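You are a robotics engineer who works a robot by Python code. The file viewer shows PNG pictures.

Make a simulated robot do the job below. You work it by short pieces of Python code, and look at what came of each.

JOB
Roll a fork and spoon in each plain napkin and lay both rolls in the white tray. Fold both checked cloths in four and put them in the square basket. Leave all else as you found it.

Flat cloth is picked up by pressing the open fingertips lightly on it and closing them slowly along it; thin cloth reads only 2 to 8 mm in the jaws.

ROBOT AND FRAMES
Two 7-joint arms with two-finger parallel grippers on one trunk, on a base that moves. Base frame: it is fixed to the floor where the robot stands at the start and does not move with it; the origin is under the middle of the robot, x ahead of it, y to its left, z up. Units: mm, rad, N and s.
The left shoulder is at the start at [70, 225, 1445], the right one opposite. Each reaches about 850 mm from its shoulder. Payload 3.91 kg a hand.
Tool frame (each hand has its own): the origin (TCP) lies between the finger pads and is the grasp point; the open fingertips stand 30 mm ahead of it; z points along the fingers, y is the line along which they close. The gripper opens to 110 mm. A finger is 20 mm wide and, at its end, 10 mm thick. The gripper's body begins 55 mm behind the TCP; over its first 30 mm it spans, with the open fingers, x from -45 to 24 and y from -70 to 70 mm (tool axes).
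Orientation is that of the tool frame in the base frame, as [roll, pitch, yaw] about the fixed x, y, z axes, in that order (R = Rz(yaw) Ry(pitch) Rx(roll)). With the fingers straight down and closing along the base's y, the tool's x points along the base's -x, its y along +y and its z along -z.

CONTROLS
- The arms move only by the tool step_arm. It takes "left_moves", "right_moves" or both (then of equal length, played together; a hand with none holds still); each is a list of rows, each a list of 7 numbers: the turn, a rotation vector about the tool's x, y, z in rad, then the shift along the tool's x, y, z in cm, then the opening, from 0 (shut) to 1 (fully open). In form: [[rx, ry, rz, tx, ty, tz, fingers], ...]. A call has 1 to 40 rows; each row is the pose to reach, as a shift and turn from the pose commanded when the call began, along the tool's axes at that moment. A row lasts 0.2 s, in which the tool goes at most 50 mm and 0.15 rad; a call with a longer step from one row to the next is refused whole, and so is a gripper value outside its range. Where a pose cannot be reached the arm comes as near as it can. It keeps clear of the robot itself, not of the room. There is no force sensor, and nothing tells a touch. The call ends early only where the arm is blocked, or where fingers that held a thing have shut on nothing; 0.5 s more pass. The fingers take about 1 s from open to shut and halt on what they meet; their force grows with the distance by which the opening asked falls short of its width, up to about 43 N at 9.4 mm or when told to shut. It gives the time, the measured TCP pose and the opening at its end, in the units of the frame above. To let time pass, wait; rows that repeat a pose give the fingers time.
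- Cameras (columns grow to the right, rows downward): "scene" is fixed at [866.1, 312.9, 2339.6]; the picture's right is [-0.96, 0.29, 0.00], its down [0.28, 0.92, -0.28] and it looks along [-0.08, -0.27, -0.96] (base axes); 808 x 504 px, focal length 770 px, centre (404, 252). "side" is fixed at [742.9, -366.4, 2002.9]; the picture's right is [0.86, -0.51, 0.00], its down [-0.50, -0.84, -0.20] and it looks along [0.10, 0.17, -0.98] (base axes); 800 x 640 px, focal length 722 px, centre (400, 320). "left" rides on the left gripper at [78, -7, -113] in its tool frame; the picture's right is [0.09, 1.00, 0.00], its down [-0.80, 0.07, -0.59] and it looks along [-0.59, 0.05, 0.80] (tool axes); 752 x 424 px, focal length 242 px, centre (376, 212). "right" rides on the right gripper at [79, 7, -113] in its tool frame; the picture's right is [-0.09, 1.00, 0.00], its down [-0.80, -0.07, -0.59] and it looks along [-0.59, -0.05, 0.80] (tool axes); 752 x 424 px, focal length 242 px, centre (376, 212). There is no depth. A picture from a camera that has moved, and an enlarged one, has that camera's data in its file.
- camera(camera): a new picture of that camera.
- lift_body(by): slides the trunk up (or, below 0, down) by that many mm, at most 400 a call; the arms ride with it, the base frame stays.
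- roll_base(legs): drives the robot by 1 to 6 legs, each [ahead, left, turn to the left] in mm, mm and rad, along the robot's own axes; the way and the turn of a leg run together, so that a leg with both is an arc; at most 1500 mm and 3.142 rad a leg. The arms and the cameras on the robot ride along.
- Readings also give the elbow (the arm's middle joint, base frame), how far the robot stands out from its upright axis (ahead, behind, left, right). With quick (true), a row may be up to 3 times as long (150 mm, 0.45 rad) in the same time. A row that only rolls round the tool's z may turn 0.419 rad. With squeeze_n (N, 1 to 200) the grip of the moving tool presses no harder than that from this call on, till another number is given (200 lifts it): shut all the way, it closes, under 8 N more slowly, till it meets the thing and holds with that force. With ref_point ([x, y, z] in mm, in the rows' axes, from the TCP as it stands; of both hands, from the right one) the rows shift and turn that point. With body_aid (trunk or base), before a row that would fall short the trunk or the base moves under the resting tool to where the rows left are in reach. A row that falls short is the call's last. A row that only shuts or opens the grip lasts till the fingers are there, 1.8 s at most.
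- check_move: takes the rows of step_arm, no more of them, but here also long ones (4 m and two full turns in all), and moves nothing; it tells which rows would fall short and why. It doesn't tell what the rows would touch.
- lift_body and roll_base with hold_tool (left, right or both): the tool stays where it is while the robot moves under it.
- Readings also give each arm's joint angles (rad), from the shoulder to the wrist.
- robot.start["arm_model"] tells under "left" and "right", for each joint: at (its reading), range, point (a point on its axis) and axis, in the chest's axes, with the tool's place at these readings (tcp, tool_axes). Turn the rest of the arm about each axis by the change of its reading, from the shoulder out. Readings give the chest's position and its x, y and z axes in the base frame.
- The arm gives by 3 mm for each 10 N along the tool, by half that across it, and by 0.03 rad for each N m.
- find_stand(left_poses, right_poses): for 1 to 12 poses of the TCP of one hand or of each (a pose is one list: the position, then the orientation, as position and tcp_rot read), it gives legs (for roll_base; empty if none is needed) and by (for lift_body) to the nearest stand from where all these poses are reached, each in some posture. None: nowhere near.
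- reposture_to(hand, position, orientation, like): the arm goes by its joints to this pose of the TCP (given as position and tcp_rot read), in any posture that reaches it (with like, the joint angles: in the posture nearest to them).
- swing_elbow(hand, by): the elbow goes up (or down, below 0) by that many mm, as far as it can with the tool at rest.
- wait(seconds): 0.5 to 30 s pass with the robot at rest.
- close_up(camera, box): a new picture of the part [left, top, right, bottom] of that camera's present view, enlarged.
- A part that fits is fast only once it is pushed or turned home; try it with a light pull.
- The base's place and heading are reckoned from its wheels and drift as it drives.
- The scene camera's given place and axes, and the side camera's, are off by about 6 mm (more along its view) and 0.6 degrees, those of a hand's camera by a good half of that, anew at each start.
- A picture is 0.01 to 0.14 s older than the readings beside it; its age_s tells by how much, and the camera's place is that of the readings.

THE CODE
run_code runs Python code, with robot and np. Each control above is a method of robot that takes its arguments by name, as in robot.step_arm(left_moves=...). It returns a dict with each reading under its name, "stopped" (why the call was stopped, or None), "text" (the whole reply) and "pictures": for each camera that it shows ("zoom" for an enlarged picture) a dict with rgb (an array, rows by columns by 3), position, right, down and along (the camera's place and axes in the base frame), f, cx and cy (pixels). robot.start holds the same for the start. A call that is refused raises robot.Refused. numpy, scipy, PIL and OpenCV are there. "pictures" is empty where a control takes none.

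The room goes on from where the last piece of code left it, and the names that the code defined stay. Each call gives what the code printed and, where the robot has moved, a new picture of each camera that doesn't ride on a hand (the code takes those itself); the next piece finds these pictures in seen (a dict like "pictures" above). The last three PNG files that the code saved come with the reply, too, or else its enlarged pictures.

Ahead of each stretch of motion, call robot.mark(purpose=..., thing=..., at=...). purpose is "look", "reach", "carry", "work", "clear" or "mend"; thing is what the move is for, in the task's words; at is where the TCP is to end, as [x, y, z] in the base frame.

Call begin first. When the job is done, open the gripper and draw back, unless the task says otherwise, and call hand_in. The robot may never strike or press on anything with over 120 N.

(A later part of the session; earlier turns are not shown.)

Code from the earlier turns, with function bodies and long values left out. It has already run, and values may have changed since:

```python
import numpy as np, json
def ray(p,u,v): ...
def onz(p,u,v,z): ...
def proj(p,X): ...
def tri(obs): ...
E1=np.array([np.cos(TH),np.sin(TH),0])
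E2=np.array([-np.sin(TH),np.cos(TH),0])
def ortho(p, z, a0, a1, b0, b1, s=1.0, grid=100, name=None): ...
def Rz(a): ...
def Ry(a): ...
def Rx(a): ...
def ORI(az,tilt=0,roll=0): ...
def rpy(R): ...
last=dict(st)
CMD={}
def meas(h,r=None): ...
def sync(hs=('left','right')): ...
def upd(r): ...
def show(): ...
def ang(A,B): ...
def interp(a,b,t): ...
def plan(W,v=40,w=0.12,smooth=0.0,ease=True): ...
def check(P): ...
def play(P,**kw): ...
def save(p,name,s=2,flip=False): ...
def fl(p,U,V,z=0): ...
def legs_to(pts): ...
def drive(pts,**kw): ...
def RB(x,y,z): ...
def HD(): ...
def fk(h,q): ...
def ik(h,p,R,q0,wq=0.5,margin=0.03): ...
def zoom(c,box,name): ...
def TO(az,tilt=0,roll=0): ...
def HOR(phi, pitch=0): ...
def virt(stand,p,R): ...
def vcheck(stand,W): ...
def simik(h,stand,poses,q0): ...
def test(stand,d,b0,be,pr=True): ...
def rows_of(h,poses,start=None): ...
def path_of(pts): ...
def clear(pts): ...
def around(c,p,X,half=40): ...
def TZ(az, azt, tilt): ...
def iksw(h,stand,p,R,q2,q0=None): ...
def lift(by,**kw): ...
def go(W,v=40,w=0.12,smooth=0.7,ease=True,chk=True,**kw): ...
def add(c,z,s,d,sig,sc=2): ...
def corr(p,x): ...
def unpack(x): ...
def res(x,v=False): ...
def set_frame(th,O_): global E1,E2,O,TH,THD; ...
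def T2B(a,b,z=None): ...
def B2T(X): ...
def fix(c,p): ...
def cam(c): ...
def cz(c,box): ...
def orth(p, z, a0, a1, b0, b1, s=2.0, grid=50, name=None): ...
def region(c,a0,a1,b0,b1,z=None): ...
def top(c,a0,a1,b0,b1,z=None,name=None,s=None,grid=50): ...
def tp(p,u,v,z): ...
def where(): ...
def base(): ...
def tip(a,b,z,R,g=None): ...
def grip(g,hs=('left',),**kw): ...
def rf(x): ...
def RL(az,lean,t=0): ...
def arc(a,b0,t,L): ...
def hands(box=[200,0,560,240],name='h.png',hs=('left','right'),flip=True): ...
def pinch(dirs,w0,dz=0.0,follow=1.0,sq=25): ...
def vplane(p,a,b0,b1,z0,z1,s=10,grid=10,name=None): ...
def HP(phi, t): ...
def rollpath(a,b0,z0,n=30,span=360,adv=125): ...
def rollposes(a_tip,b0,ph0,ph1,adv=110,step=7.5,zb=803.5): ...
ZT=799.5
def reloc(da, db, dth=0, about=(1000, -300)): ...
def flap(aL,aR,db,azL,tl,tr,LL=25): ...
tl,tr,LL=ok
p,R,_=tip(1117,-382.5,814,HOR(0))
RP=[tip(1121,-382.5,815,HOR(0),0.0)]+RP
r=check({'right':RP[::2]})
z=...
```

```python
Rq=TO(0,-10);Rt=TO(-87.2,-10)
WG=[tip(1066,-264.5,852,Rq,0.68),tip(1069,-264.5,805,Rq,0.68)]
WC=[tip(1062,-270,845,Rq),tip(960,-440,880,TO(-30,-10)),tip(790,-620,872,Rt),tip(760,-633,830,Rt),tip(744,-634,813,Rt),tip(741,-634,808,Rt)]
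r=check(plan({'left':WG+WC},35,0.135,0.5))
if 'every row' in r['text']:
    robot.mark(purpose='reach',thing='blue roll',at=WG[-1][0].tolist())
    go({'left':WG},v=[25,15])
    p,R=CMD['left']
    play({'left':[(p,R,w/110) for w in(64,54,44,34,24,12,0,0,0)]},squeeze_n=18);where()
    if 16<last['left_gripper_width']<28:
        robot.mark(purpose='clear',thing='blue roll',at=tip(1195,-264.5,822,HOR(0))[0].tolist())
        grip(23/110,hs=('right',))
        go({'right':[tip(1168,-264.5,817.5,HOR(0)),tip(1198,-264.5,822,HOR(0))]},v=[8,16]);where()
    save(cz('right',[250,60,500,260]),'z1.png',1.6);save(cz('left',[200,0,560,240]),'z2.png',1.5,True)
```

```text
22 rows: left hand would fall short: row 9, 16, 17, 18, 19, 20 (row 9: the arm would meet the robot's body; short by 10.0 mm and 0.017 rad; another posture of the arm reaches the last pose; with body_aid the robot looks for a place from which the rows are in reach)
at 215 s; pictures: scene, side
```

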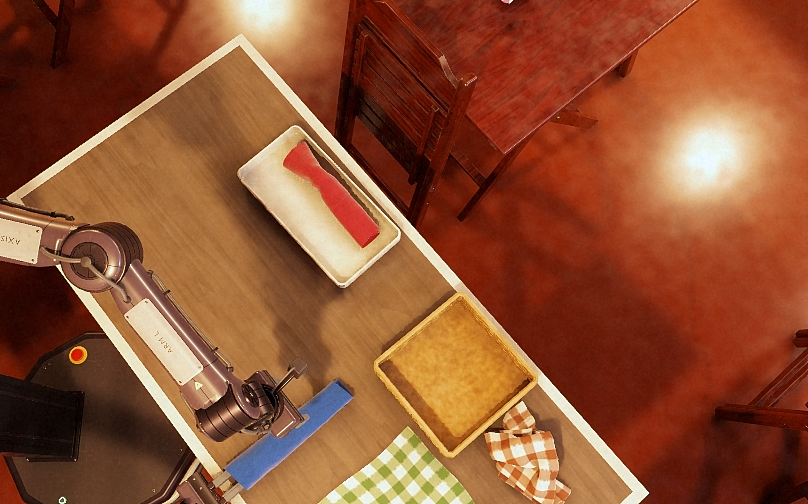

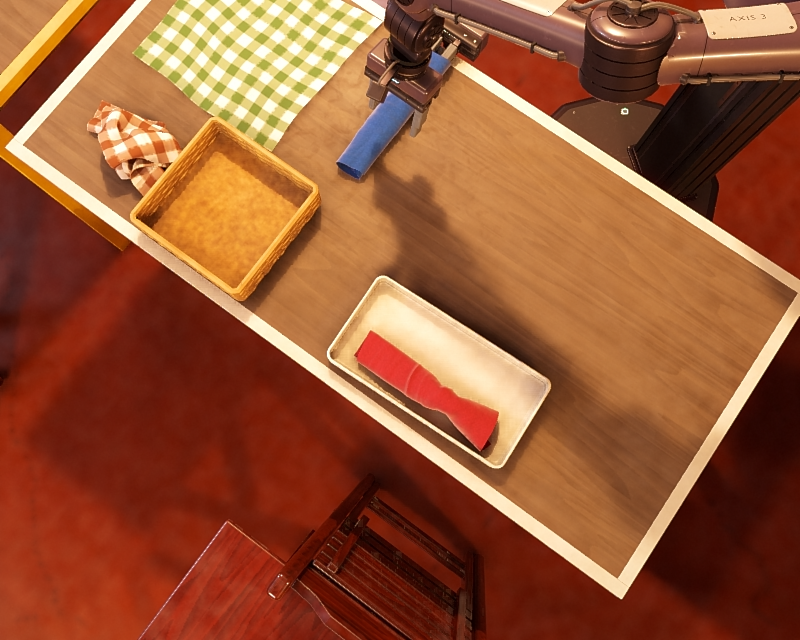

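```python
def variant(t,sgn):
    Rq=TO(0,t);az=-87.2 if sgn<0 else 92.8;Rt=TO(az,t);bg=-634 if sgn<0 else -556;ag=741 if sgn<0 else 737
    WG=[tip(1066,-264.5,852,Rq,0.68),tip(1069,-264.5,805,Rq,0.68)]
    WC=[tip(1055,-290,835,Rq),tip(940,-440,872,TO(az*.35,t)),tip(ag+50,bg+10,868,Rt),tip(ag+19,bg+1,830,Rt),tip(ag+3,bg,813,Rt),tip(ag,bg,808,Rt)]
    return WG,WC
for t in(0,-5,-10):
  for sgn in(-1,1):
    WG,WC=variant(t,sgn);print(t,sgn,end=' ');check(plan({'left':WG+WC},35,0.135,0.5))
```

```text
0 -1 22 rows: left hand would fall short: row 4, 9, 10, 11, 12, 13, 14, 15, 16, 17, 18, 19, 20, 21 (row 4: the arm would meet the robot's body; short by 10.0 mm and 0.0 rad; another posture of the arm reaches the last pose; with body_aid the robot looks for a place from which the rows are in reach)
0 1 22 rows: left hand would fall short: row 4, 9, 10, 11, 12, 13, 14, 15, 16, 17, 18, 19 (row 4: the arm would meet the robot's body; short by 10.0 mm and 0.0 rad; another posture of the arm reaches the last pose; with body_aid the robot looks for a place from which the rows are in reach)
-5 -1 22 rows: left hand would fall short: row 4, 9, 10, 11, 12, 13, 14, 15, 16, 17, 18, 19, 20 (row 4: the arm would meet the robot's body; short by 6.0 mm and 0.0 rad; another posture of the arm reaches the last pose; with body_aid the robot looks for a place from which the rows are in reach)
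-5 1 22 rows: left hand would fall short: row 4, 9, 10, 11, 12, 13, 14, 15, 16, 17, 18 (row 4: the arm would meet the robot's body; short by 8.0 mm and 0.0 rad; another posture of the arm reaches the last pose; with body_aid the robot looks for a place from which the rows are in reach)
-10 -1 22 rows: left hand would fall short: row 11, 18, 19, 20, 21 (row 11: the arm would meet the robot's body; short by 23.0 mm and 0.07 rad; another posture of the arm reaches the last pose; with body_aid the robot looks for a place from which the rows are in reach)
-10 1 22 rows: left hand would fall short: row 9 (row 9: the arm would meet the robot's body; short by 4.0 mm and 0.017 rad; another posture of the arm reaches the last pose; with body_aid the robot looks for a place from which the rows are in reach)
at 215 s; pictures: scene, side
```

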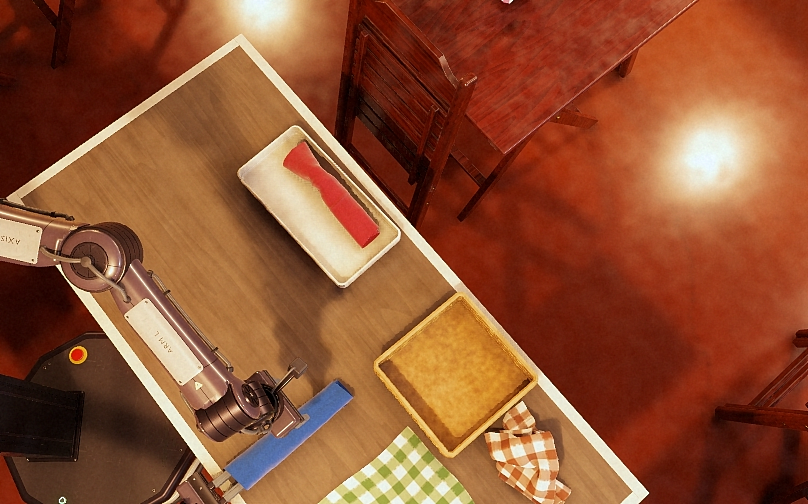

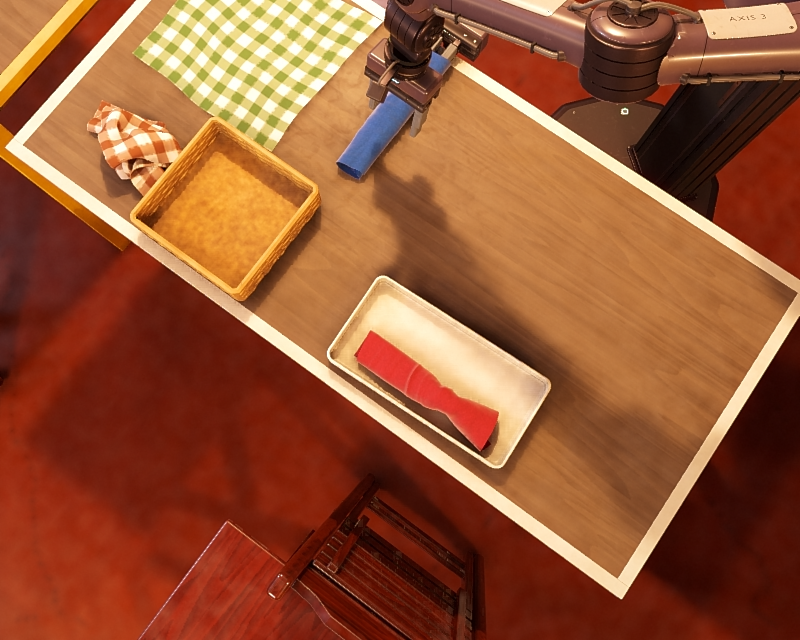

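```python
t=-14;Rq=TO(0,t);Rt=TO(92.8,t);ag,bg=738,-556
WG=[tip(1066,-264.5,852,Rq,0.68),tip(1069,-264.5,805.7,Rq,0.68)]
WC=[tip(1060,-295,835,Rq),tip(960,-440,872,TO(35,t)),tip(ag+10,bg,868,Rt),tip(ag-8,bg,832,Rt),tip(ag-3,bg,815,Rt),tip(ag,bg,809,Rt)]
r=check(plan({'left':WG+WC},30,0.135,0.5))
if 'every row' in r['text']:
    robot.mark(purpose='reach',thing='blue roll',at=WG[-1][0].tolist())
    go({'left':WG},v=[25,15])
    p,R=CMD['left']
    play({'left':[(p,R,w/110) for w in(64,54,44,34,24,12,0,0,0)]},squeeze_n=18);where()
    if 16<last['left_gripper_width']<28:
        robot.mark(purpose='clear',thing='blue roll',at=tip(1195,-264.5,822,HOR(0))[0].tolist())
        grip(23/110,hs=('right',))
        go({'right':[tip(1168,-264.5,817.5,HOR(0)),tip(1198,-264.5,822,HOR(0))]},v=[8,16]);where()
    save(cz('right',[250,60,500,260]),'z1.png',1.6);save(cz('left',[200,0,560,240]),'z2.png',1.5,True)
```

```text
24 rows: every row is in reach
NOT MOVED 8 rows: left hand would fall short: row 7, 8 (row 7: the arm would meet the robot's body; short by 15.0 mm and 0.0 rad; the last pose is in reach with the trunk moved by -50.0 mm; with body_aid the robot looks for a place from which the rows are in reach)
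Traceback (most recent call last):
  File "code74", line 8, in <module>
    go({'left':WG},v=[25,15])
    ~~^^^^^^^^^^^^^^^^^^^^^^^
  File "code25", line 10, in go
    print('NOT MOVED',n,'rows:',r['text']);raise RuntimeError('out of reach')
                                           ^^^^^^^^^^^^^^^^^^^^^^^^^^^^^^^^^^
RuntimeError: out of reach
at 215 s; pictures: scene, side
```

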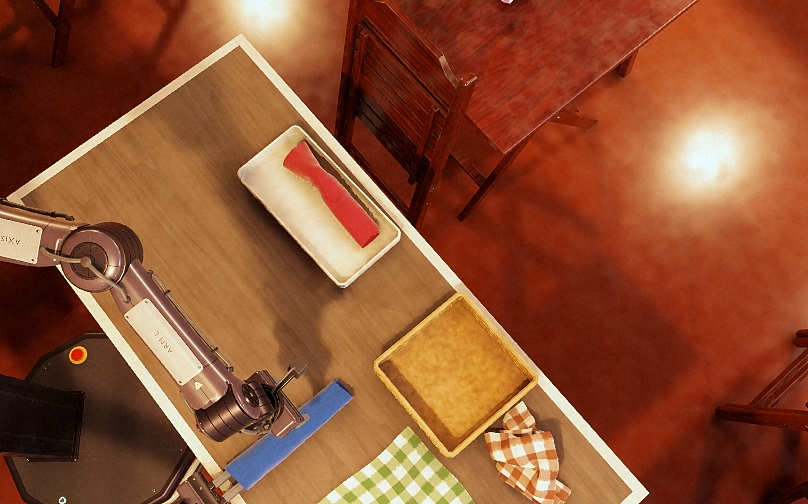

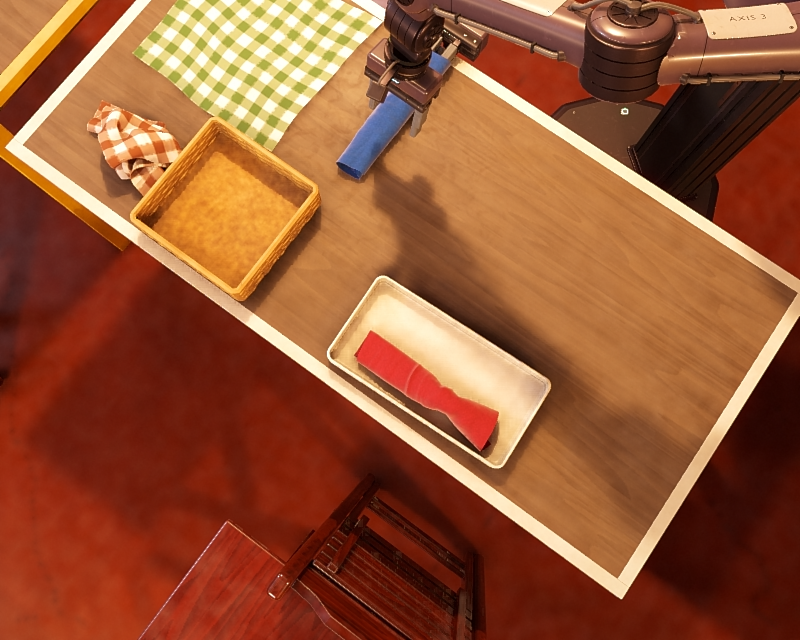

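```python
t=-10;Rq=TO(0,t);Rt=TO(92.8,t);bq=-310
WG=[tip(1066,bq,860,Rq,0.68),tip(1069,bq,805,Rq,0.68)]
WC=[tip(1060,bq-25,835,Rq),tip(960,-450,872,TO(35,t)),tip(ag+10,bg,868,Rt),tip(ag-8,bg,832,Rt),tip(ag-3,bg,815,Rt),tip(ag,bg,808.5,Rt)]
r=check(plan({'left':WG+WC},20,0.135,0.5))
if 'every row' in r['text']:
    robot.mark(purpose='reach',thing='blue roll',at=WG[-1][0].tolist())
    go({'left':WG[:1],'right':[tip(1123,bq,817.5,HOR(0))]},v=18)
    go({'left':WG[1:]},v=15)
    p,R=CMD['left']
    play({'left':[(p,R,w/110) for w in(64,54,44,34,24,12,0,0,0)]},squeeze_n=18);where()
    if 16<last['left_gripper_width']<28:
        robot.mark(purpose='clear',thing='blue roll',at=tip(1198,bq,822,HOR(0))[0].tolist())
        grip(23/110,hs=('right',))
        go({'right':[tip(1168,bq,817.5,HOR(0)),tip(1198,bq,822,HOR(0))]},v=[8,16]);where()
    save(cz('right',[250,60,500,260]),'z1.png',1.6);save(cz('left',[200,0,560,240]),'z2.png',1.5,True)
```

```text
33 rows: left hand would fall short: row 30, 31, 32, 33 (row 30: joint 3 at its end (1 is at the shoulder); short by 6.0 mm and 0.0 rad; another posture of the arm reaches the last pose; with body_aid the robot looks for a place from which the rows are in reach)
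at 215 s; pictures: scene, side
```

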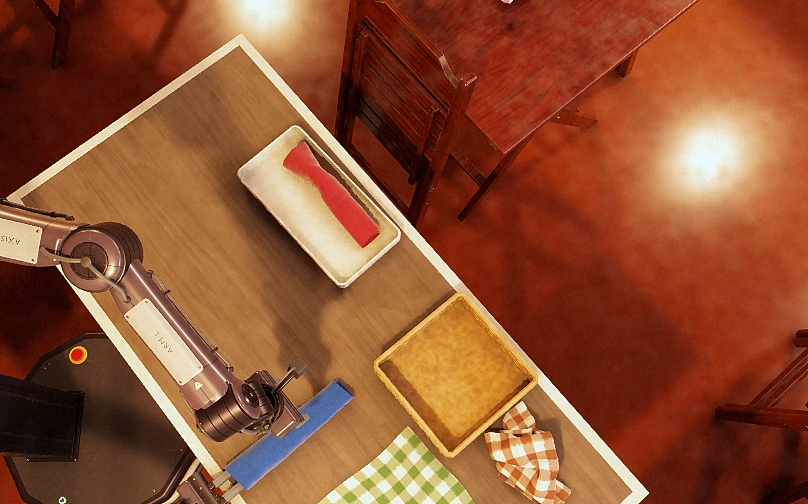

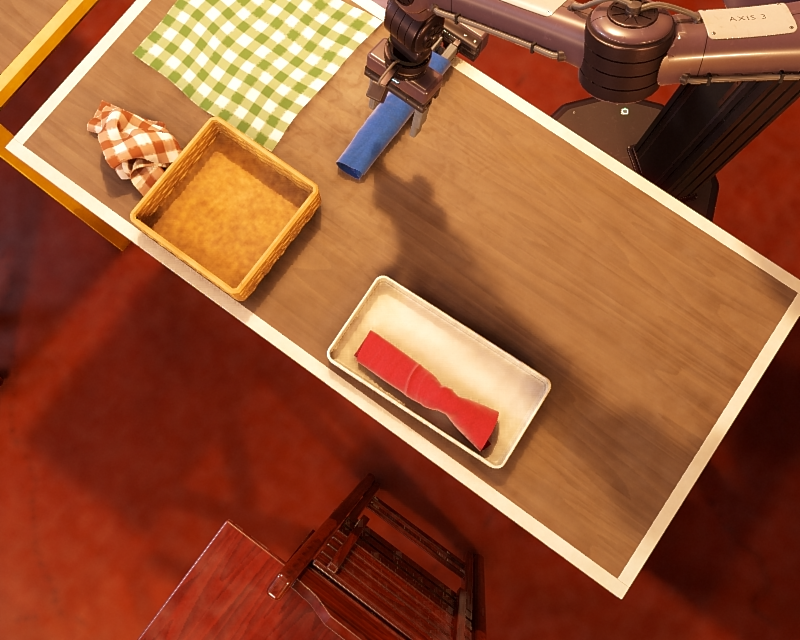

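```python
for t,bq in((-3,-310),(0,-320),(3,-330)):
    Rq=TO(0,t);Rt=TO(92.8,t)
    WG=[tip(1066,bq,860,Rq,0.68),tip(1069,bq,804.5,Rq,0.68)]
    WC=[tip(1060,bq-25,835,Rq),tip(960,-450,872,TO(35,t)),tip(ag+10,bg,868,Rt),tip(ag-8,bg,832,Rt),tip(ag-3,bg,815,Rt),tip(ag,bg,807.5,Rt)]
    r=check(plan({'left':WG+WC},18,0.135,0.5))
    if 'every row' in r['text']:break
print(t,bq)
if 'every row' in r['text']:
    robot.mark(purpose='reach',thing='blue roll',at=WG[-1][0].tolist())
    go({'left':WG[:1],'right':[tip(1123,bq,817.5,HOR(0))]},v=18)
    go({'left':WG[1:]},v=15)
    p,R=CMD['left']
    play({'left':[(p,R,w/110) for w in(64,54,44,34,24,12,0,0,0)]},squeeze_n=18);where()
    if 16<last['left_gripper_width']<28:
        robot.mark(purpose='clear',thing='blue roll',at=tip(1198,bq,822,HOR(0))[0].tolist())
        grip(23/110,hs=('right',))
        go({'right':[tip(1168,bq,817.5,HOR(0)),tip(1198,bq,822,HOR(0))]},v=[8,16]);where()
    save(cz('right',[250,60,500,260]),'z1.png',1.6);save(cz('left',[200,0,560,240]),'z2.png',1.5,True)
```

```text
37 rows: every row is in reach
-3 -310
left TCP [1070.5 -310.2  834.8] tip [1068.9 -310.2  804.8] err [-0.  -0.2  0.3] w 19.0 q [1.36, -0.18, -2.02, 0.83, -1.13, 0.06, 0.2] elb [1073.1 -573.2 1221. ]
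right TCP [1152.4 -310.4  818.4] tip [1122.4 -310.2  818.6] err [-0.6 -0.4  0.9] w 17.8 q [-0.23, 0.0, 0.16, 1.31, -0.91, 0.36, 2.79] elb [1572.8 -489.1  993. ]
t 227.7 base [1444.2 -679.2  140.6] chest z 1289.6 None
left TCP [1070.5 -310.1  835.1] tip [1068.9 -310.   805.1] err [-0.1 -0.1  0.6] w 19.0 q [1.36, -0.18, -2.02, 0.82, -1.13, 0.06, 0.2] elb [1074.  -573.6 1221. ]
right TCP [1228.2 -310.3  822.5] tip [1198.2 -310.2  822.6] err [ 0.2 -0.3  0.5] w 22.8 q [-0.39, 0.06, 0.24, 1.43, -1.0, 0.43, 2.81] elb [1620.8 -504.2 1006. ]
t 230.7 base [1444.2 -679.2  140.6] chest z 1289.6 None
at 231 s; pictures: scene, side, z1.png, z2.png
```

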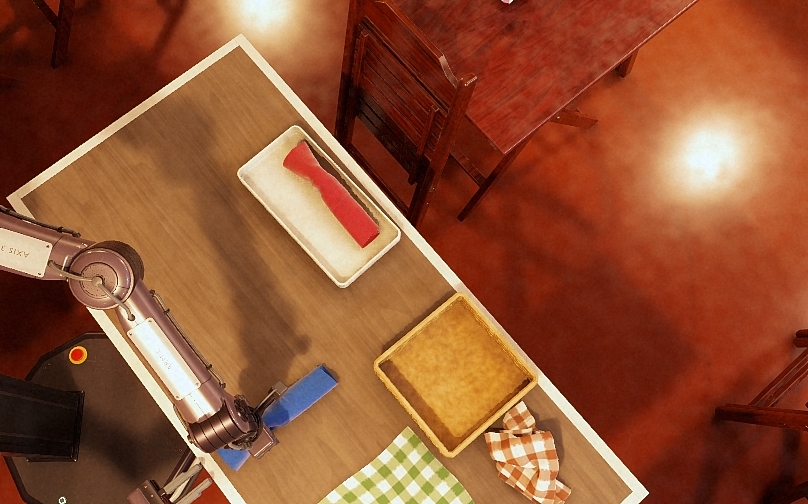

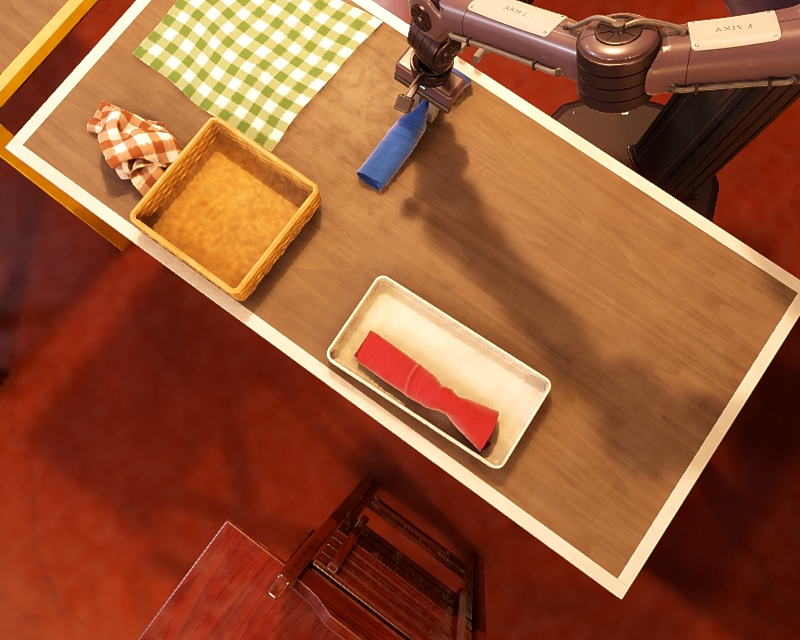

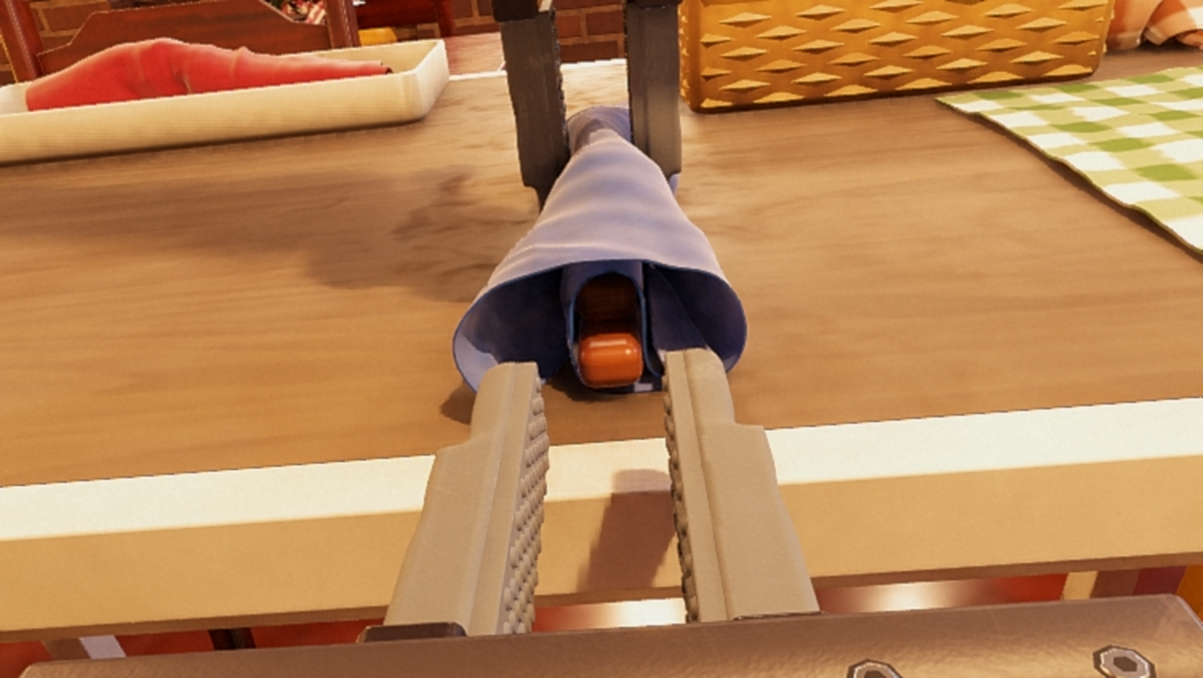

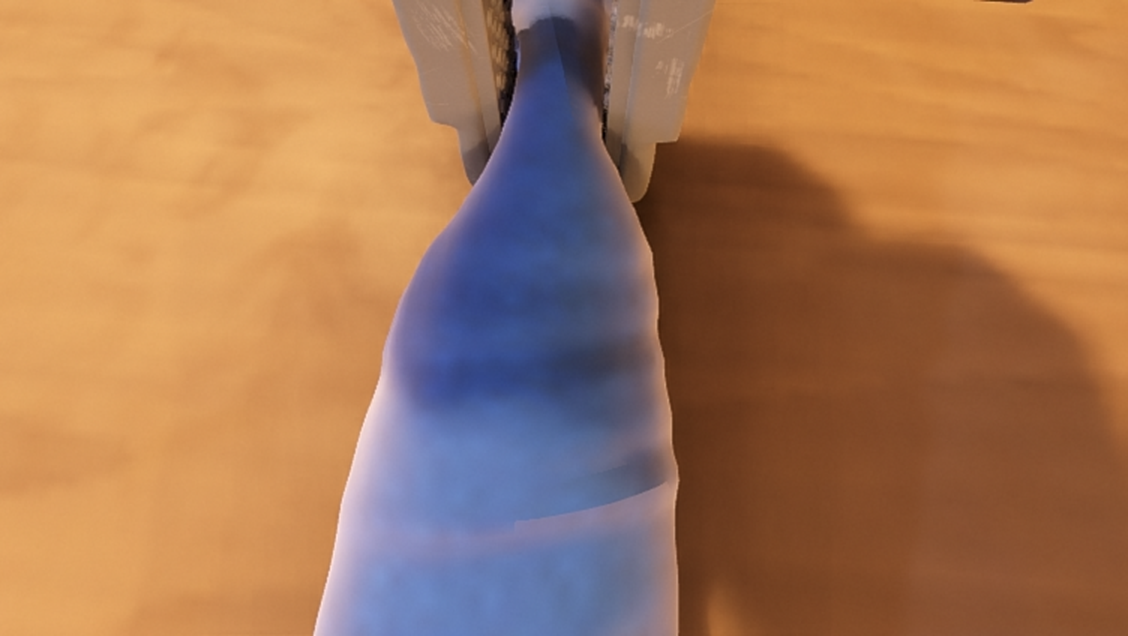

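```python
WR=[tip(1235,-300,845,HP(335,86),0.27),tip(1262,-250,880,HP(255,60),0.27),tip(1270,-190,890,HP(175,20),0.27)]
robot.mark(purpose='carry',thing='blue roll',at=WC[-1][0].tolist())
go({'left':WC[:3],'right':WR},v=[20,35,35],w=0.145)
go({'left':WC[3:]},v=[18,10,5]);where()
save(cz('left',[150,0,610,260]),'z2.png',1.5,True);top('scene',570,860,-820,-380,ZT+20,'o2.png')
```

```text
left TCP [ 737.4 -553.   838.6] tip [ 737.4 -554.7  808.6] err [-0.5  1.4  1.1] w 19.0 q [1.32, 0.22, -2.37, 0.28, -1.02, 0.66, 1.1] elb [ 995.5 -669.8 1201. ]
right TCP [1280.7 -190.7  918.3] tip [1270.4 -190.8  890.1] err [ 0.5 -0.7  0.1] w 28.8 q [0.21, 1.08, -0.37, 1.97, -1.26, -0.42, 1.19] elb [1659.9 -227.8 1150. ]
t 238.8 base [1444.2 -679.2  140.6] chest z 1289.2 None
at 239 s; pictures: scene, side, z2.png, o2.png
```

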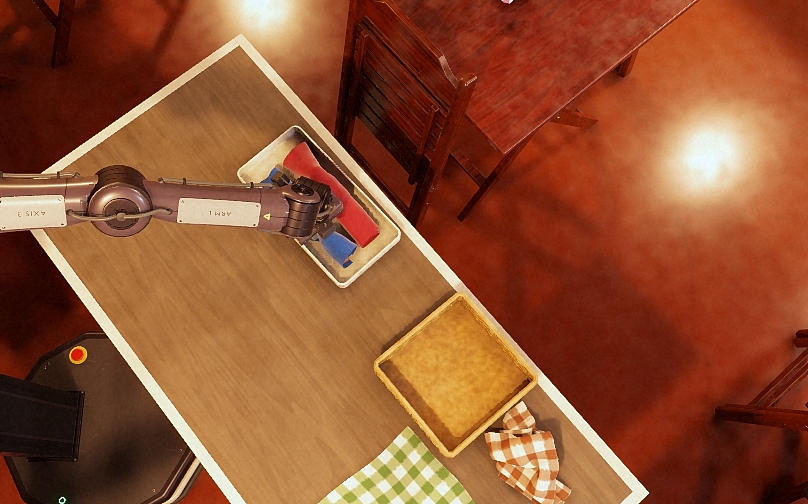

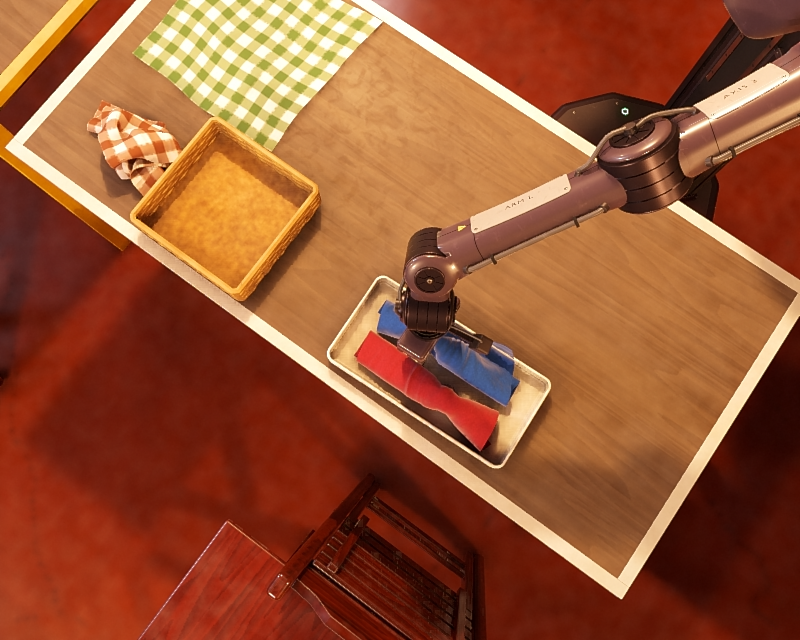

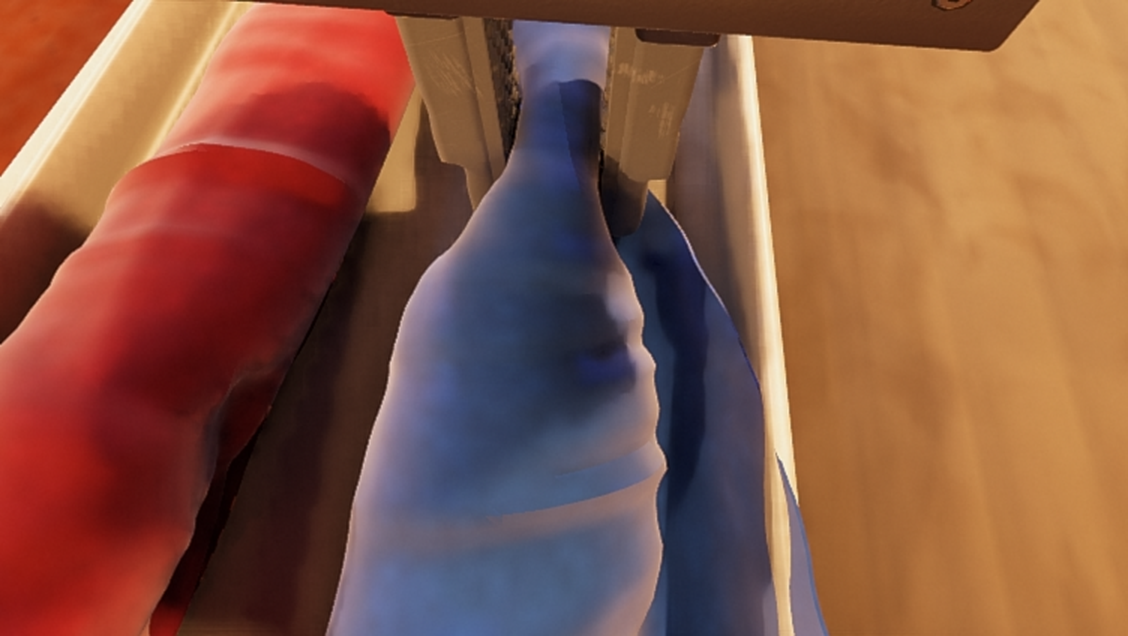

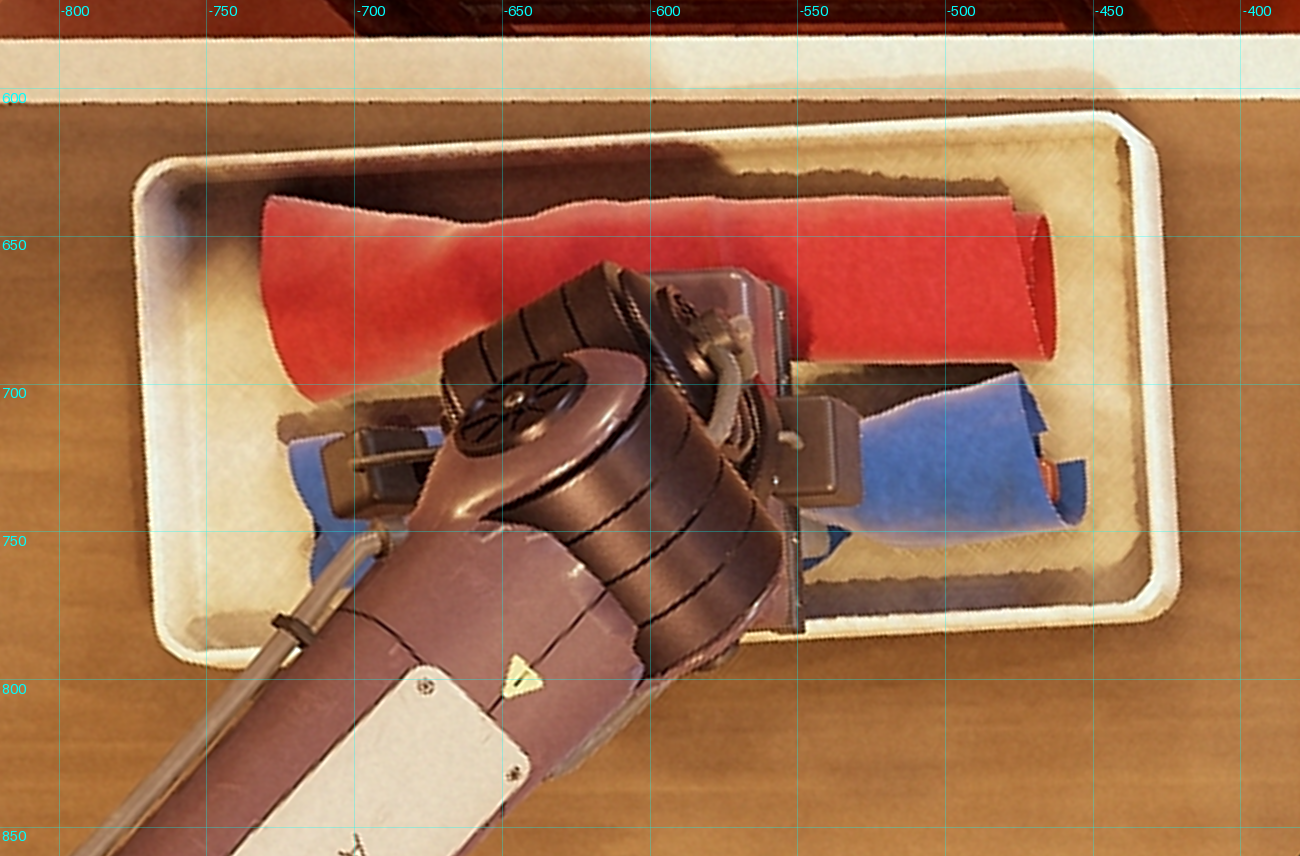

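```python
print(where())
import inspect
p=top('side',570,860,-820,-380,ZT+20)
```

```text
left TCP [ 737.4 -553.   838.6] tip [ 737.4 -554.7  808.6] err [-0.5  1.4  1.1] w 19.0 q [1.32, 0.22, -2.37, 0.28, -1.02, 0.66, 1.1] elb [ 995.5 -669.8 1201. ]
right TCP [1280.7 -190.7  918.3] tip [1270.4 -190.8  890.1] err [ 0.5 -0.7  0.1] w 28.8 q [0.21, 1.08, -0.37, 1.97, -1.26, -0.42, 1.19] elb [1659.9 -227.8 1150. ]
t 238.8 base [1444.2 -679.2  140.6] chest z 1289.2 None
None
at 239 s; pictures: side_top.png
```

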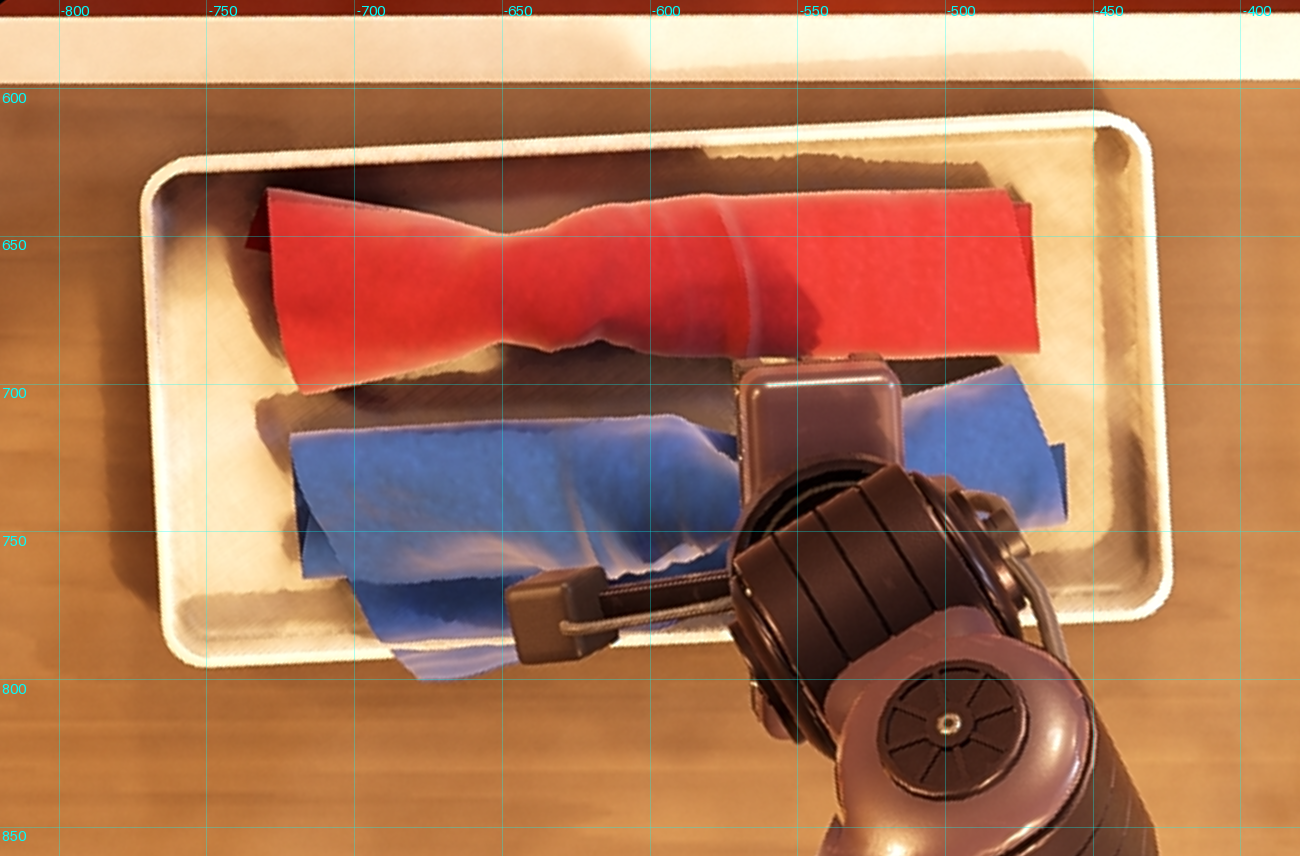

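```python
p=cam('left'); save(p,'l.png',2,False)
q=top('scene',600,860,-800,-400,ZT+20,name='sc.png')
p2=cam('right'); save(p2,'r.png',2,False)
```

```text
at 239 s; pictures: l.png, sc.png, r.png
```

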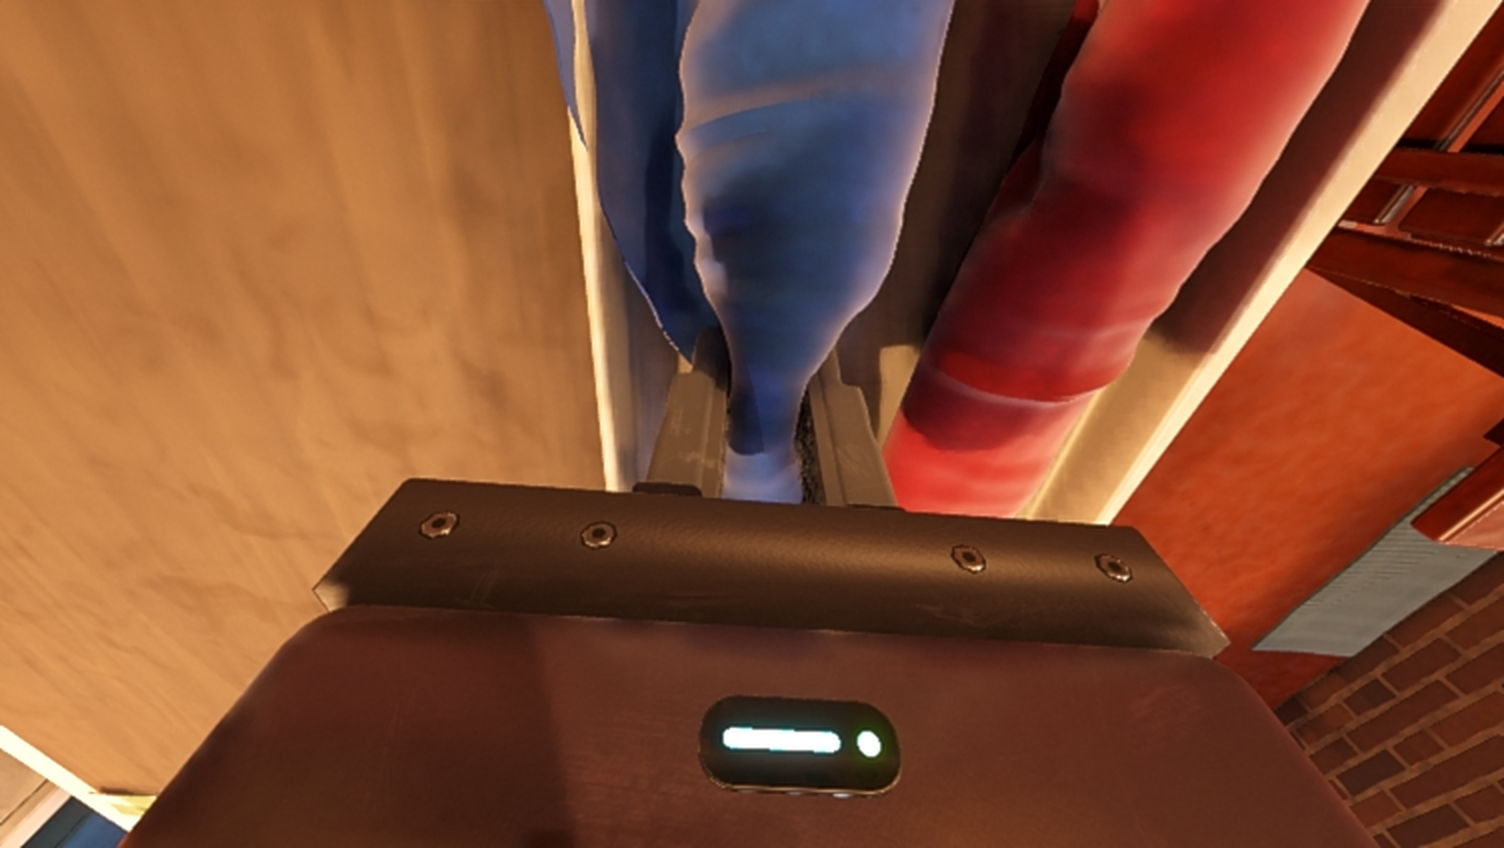

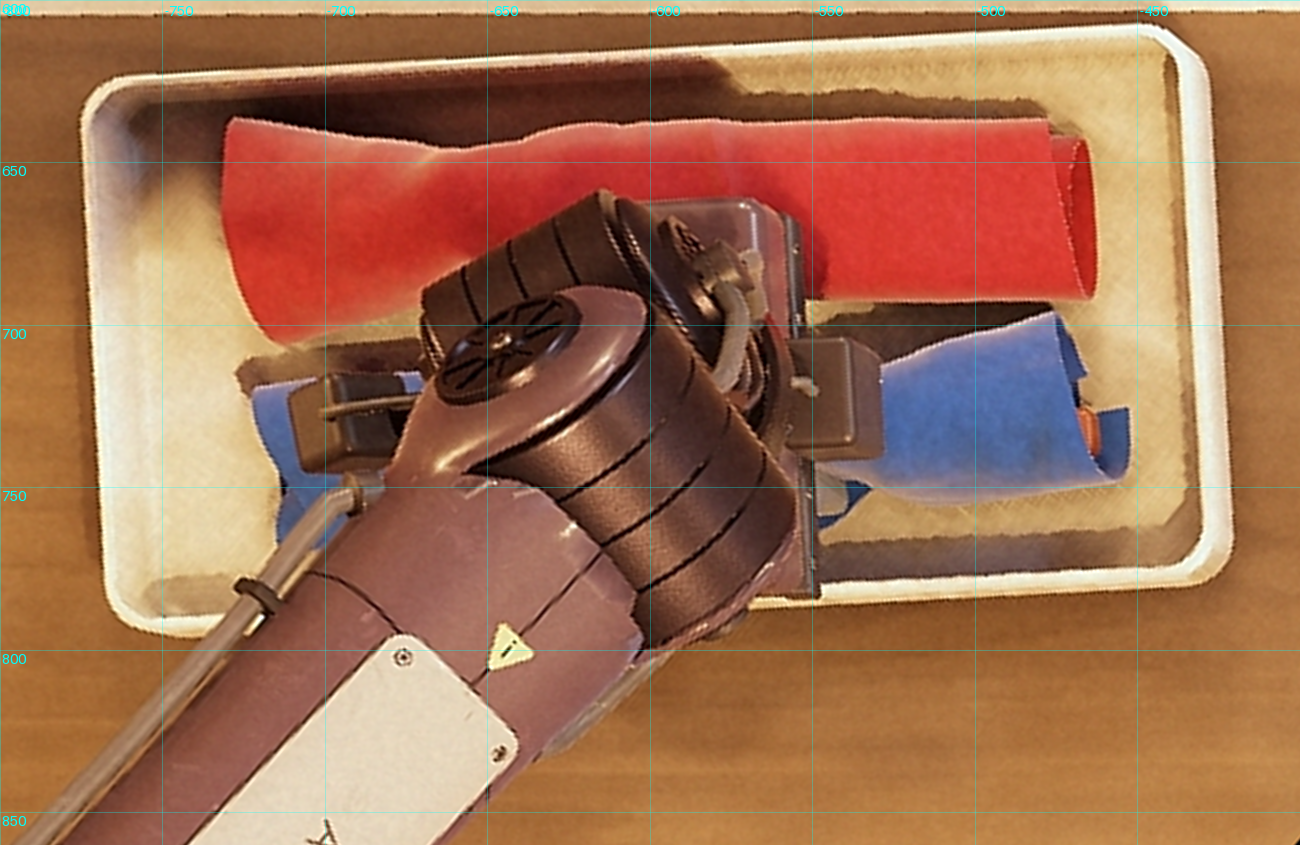

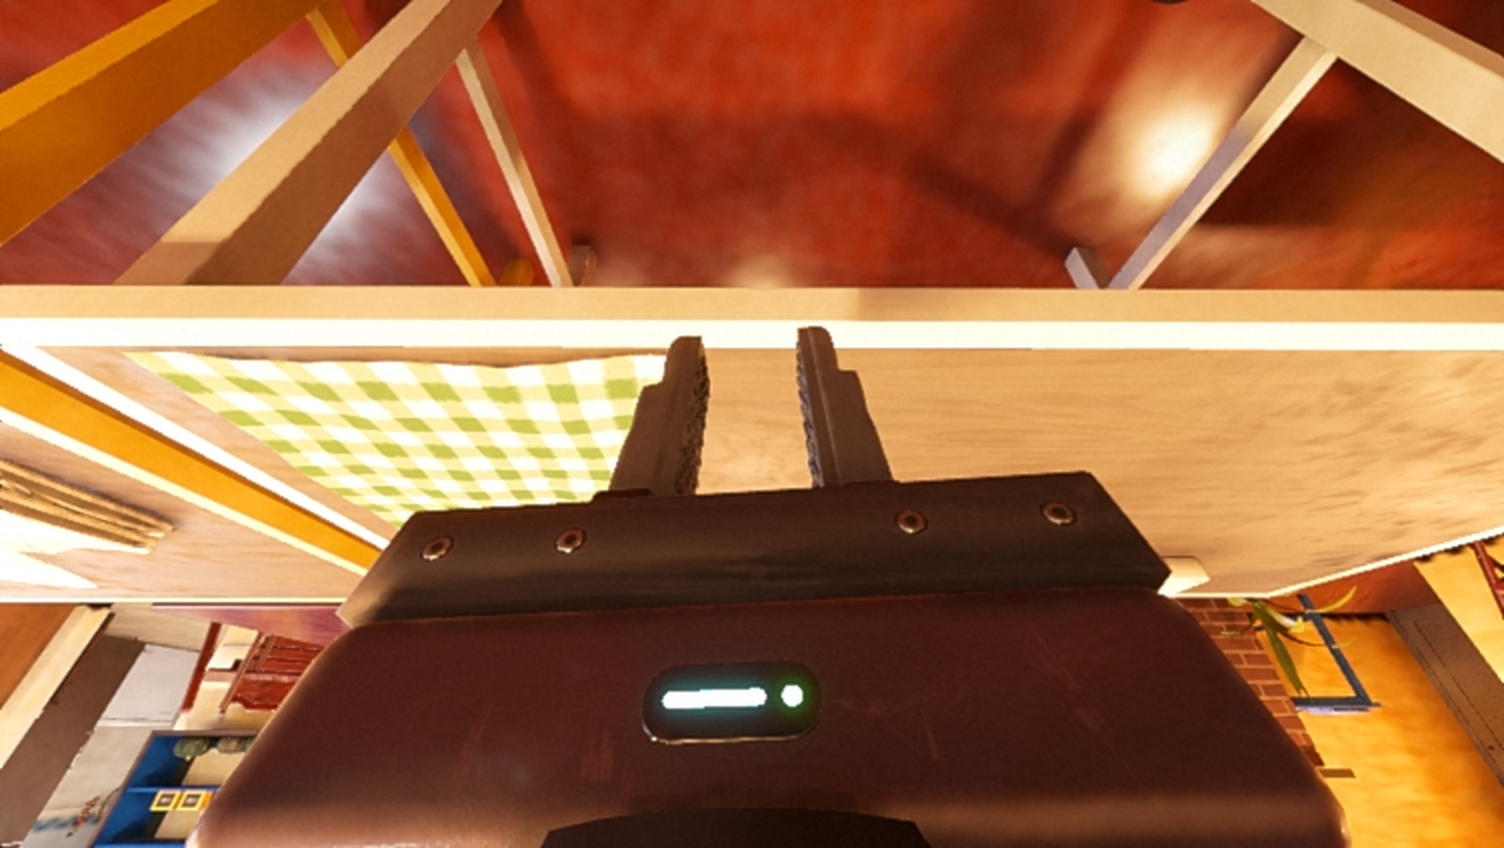

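```python
Rt=TO(92.8,-3)
print(np.round(Rt,3))
def Rlean(deg):
    # rotate about the roll axis; deg>0: top toward +a
    ax=np.cos(np.radians(92.8))*E1+np.sin(np.radians(92.8))*E2
    from scipy.spatial.transform import Rotation as Ro
    return Ro.from_rotvec(ax*np.radians(deg)).as_matrix()@Rt
for d in [10]:
    R=Rlean(d); print('z axis in table', [R[:,2]@E1,R[:,2]@E2,R[2,2]])
for a,z,d in [(715,875,0),(700,875,0),(685,875,0),(670,880,0),(690,865,0),(690,870,-10),(690,870,10),(745,810,-10),(745,812,-20)]:
    try:
        P=plan({'left':[tip(a,-556,z,Rlean(d))]},v=40)
        print(a,z,d,check(P))
    except Exception as e: print(a,z,d,'ERR',str(e)[:400])
```

```text
[[ 0.5 -0.9  0. ]
 [-0.9 -0.5 -0. ]
 [ 0.1  0.  -1. ]]
z axis in table [np.float64(-0.17064657149895437), np.float64(-0.06074452259431618), np.float64(-0.9834581082132786)]
2 rows: every row is in reach
715 875 0 {'stopped': None, 'text': 'every row is in reach', 'every row is in reach': '', 'pictures': {}}
2 rows: left hand would fall short: row 2 (row 2: joint 3 at its end (1 is at the shoulder); short by 29.0 mm and 0.0 rad; another posture of the arm reaches the last pose; with body_aid the robot looks for a place from which the rows are in reach)
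700 875 0 {'stopped': None, 'text': 'left hand would fall short: row 2 (row 2: joint 3 at its end (1 is at the shoulder); short by 29.0 mm and 0.0 rad; another posture of the arm reaches the last pose; with body_aid the robot looks for a place from which the rows are in reach)', 'left hand would fall short': 'row 2 (row 2: joint 3 at its end (1 is at the shoulder); short by 29.0 mm and 0.0 rad; another posture of the arm reaches the last pose; with body_aid the robot looks for a place from which the rows are in reach)', 'pictures': {}}
4 rows: left hand would fall short: row 2, 3, 4 (row 2: joint 3 at its end (1 is at the shoulder); short by 15.0 mm and 0.0 rad; another posture of the arm reaches the last pose; with body_aid the robot looks for a place from which the rows are in reach)
685 875 0 {'stopped': None, 'text': 'left hand would fall short: row 2, 3, 4 (row 2: joint 3 at its end (1 is at the shoulder); short by 15.0 mm and 0.0 rad; another posture of the arm reaches the last pose; with body_aid the robot looks for a place from which the rows are in reach)', 'left hand would fall short': 'row 2, 3, 4 (row 2: joint 3 at its end (1 is at the shoulder); short by 15.0 mm and 0.0 rad; another posture of the arm reaches the last pose; with body_aid the robot looks for a place from which the rows are in reach)', 'pictures': {}}
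4 rows: left hand would fall short: row 2, 3, 4 (row 2: joint 3 at its end (1 is at the shoulder); short by 27.0 mm and 0.0 rad; another posture of the arm reaches the last pose; with body_aid the robot looks for a place from which the rows are in reach)
670 880 0 {'stopped': None, 'text': 'left hand would fall short: row 2, 3, 4 (row 2: joint 3 at its end (1 is at the shoulder); short by 27.0 mm and 0.0 rad; another posture of the arm reaches the last pose; with body_aid the robot looks for a place from which the rows are in reach)', 'left hand would fall short': 'row 2, 3, 4 (row 2: joint 3 at its end (1 is at the shoulder); short by 27.0 mm and 0.0 rad; another posture of the arm reaches the last pose; with body_aid the robot looks for a place from which the rows are in reach)', 'pictures': {}}
2 rows: left hand would fall short: row 1, 2 (row 1: joint 3 at its end (1 is at the shoulder); short by 11.0 mm and 0.0 rad; another posture of the arm reaches the last pose; with body_aid the robot looks for a place from which the rows are in reach)
690 865 0 {'stopped': None, 'text': 'left hand would fall short: row 1, 2 (row 1: joint 3 at its end (1 is at the shoulder); short by 11.0 mm and 0.0 rad; another posture of the arm reaches the last pose; with body_aid the robot looks for a place from which the rows are in reach)', 'left hand would fall short': 'row 1, 2 (row 1: joint 3 at its end (1 is at the shoulder); short by 11.0 mm and 0.0 rad; another posture of the arm reaches the last pose; with body_aid the robot looks for a place from which the rows are in reach)', 'pictures': {}}
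4 rows: left hand would fall short: row 1, 2, 3, 4 (row 1: joint 3 at its end (1 is at the shoulder); short by 3.0 mm and 0.0 rad; the last pose is in reach with the trunk moved by -100.0 mm; with body_aid the robot looks for a place from which the rows are in reach)
690 870 -10 {'stopped': None, 'text': 'left hand would fall short: row 1, 2, 3, 4 (row 1: joint 3 at its end (1 is at the shoulder); short by 3.0 mm and 0.0 rad; the last pose is in reach with the trunk moved by -100.0 mm; with body_aid the robot looks for a place from which the rows are in reach)', 'left hand would fall short': 'row 1, 2, 3, 4 (row 1: joint 3 at its end (1 is at the shoulder); short by 3.0 mm and 0.0 rad; the last pose is in reach with the trunk moved by -100.0 mm; with body_aid the robot looks for a place from which the rows are in reach)', 'pictures': {}}
2 rows: every row is in reach
690 870 10 {'stopped': None, 'text': 'every row is in reach', 'every row is in reach': '', 'pictures': {}}
2 rows: left hand would fall short: row 2 (row 2: joint 3 at its end (1 is at the shoulder); short by 1.0 mm and 0.122 rad; another posture of the arm reaches the last pose; with body_aid the robot looks for a place from which the rows are in reach)
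745 810 -10 {'stopped': None, 'text': 'left hand would fall short: row 2 (row 2: joint 3 at its end (1 is at the shoulder); short by 1.0 mm and 0.122 rad; another posture of the arm reaches the last pose; with body_aid the robot looks for a place from which the rows are in reach)', 'left hand would fall short': 'row 2 (row 2: joint 3 at its end (1 is at the shoulder); short by 1.0 mm and 0.122 rad; another posture of the arm reaches the last pose; with body_aid the robot looks for a place from which the rows are in reach)', 'pictures': {}}
4 rows: left hand would fall short: row 2, 3, 4 (row 2: joint 3 at its end (1 is at the shoulder); short by 3.0 mm and 0.14 rad; the last pose is in reach with the trunk moved by -100.0 mm; with body_aid the robot looks for a place from which the rows are in reach)
745 812 -20 {'stopped': None, 'text': 'left hand would fall short: row 2, 3, 4 (row 2: joint 3 at its end (1 is at the shoulder); short by 3.0 mm and 0.14 rad; the last pose is in reach with the trunk moved by -100.0 mm; with body_aid the robot looks for a place from which the rows are in reach)', 'left hand would fall short': 'row 2, 3, 4 (row 2: joint 3 at its end (1 is at the shoulder); short by 3.0 mm and 0.14 rad; the last pose is in reach with the trunk moved by -100.0 mm; with body_aid the robot looks for a place from which the rows are in reach)', 'pictures': {}}
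at 239 s; pictures: scene, side
```

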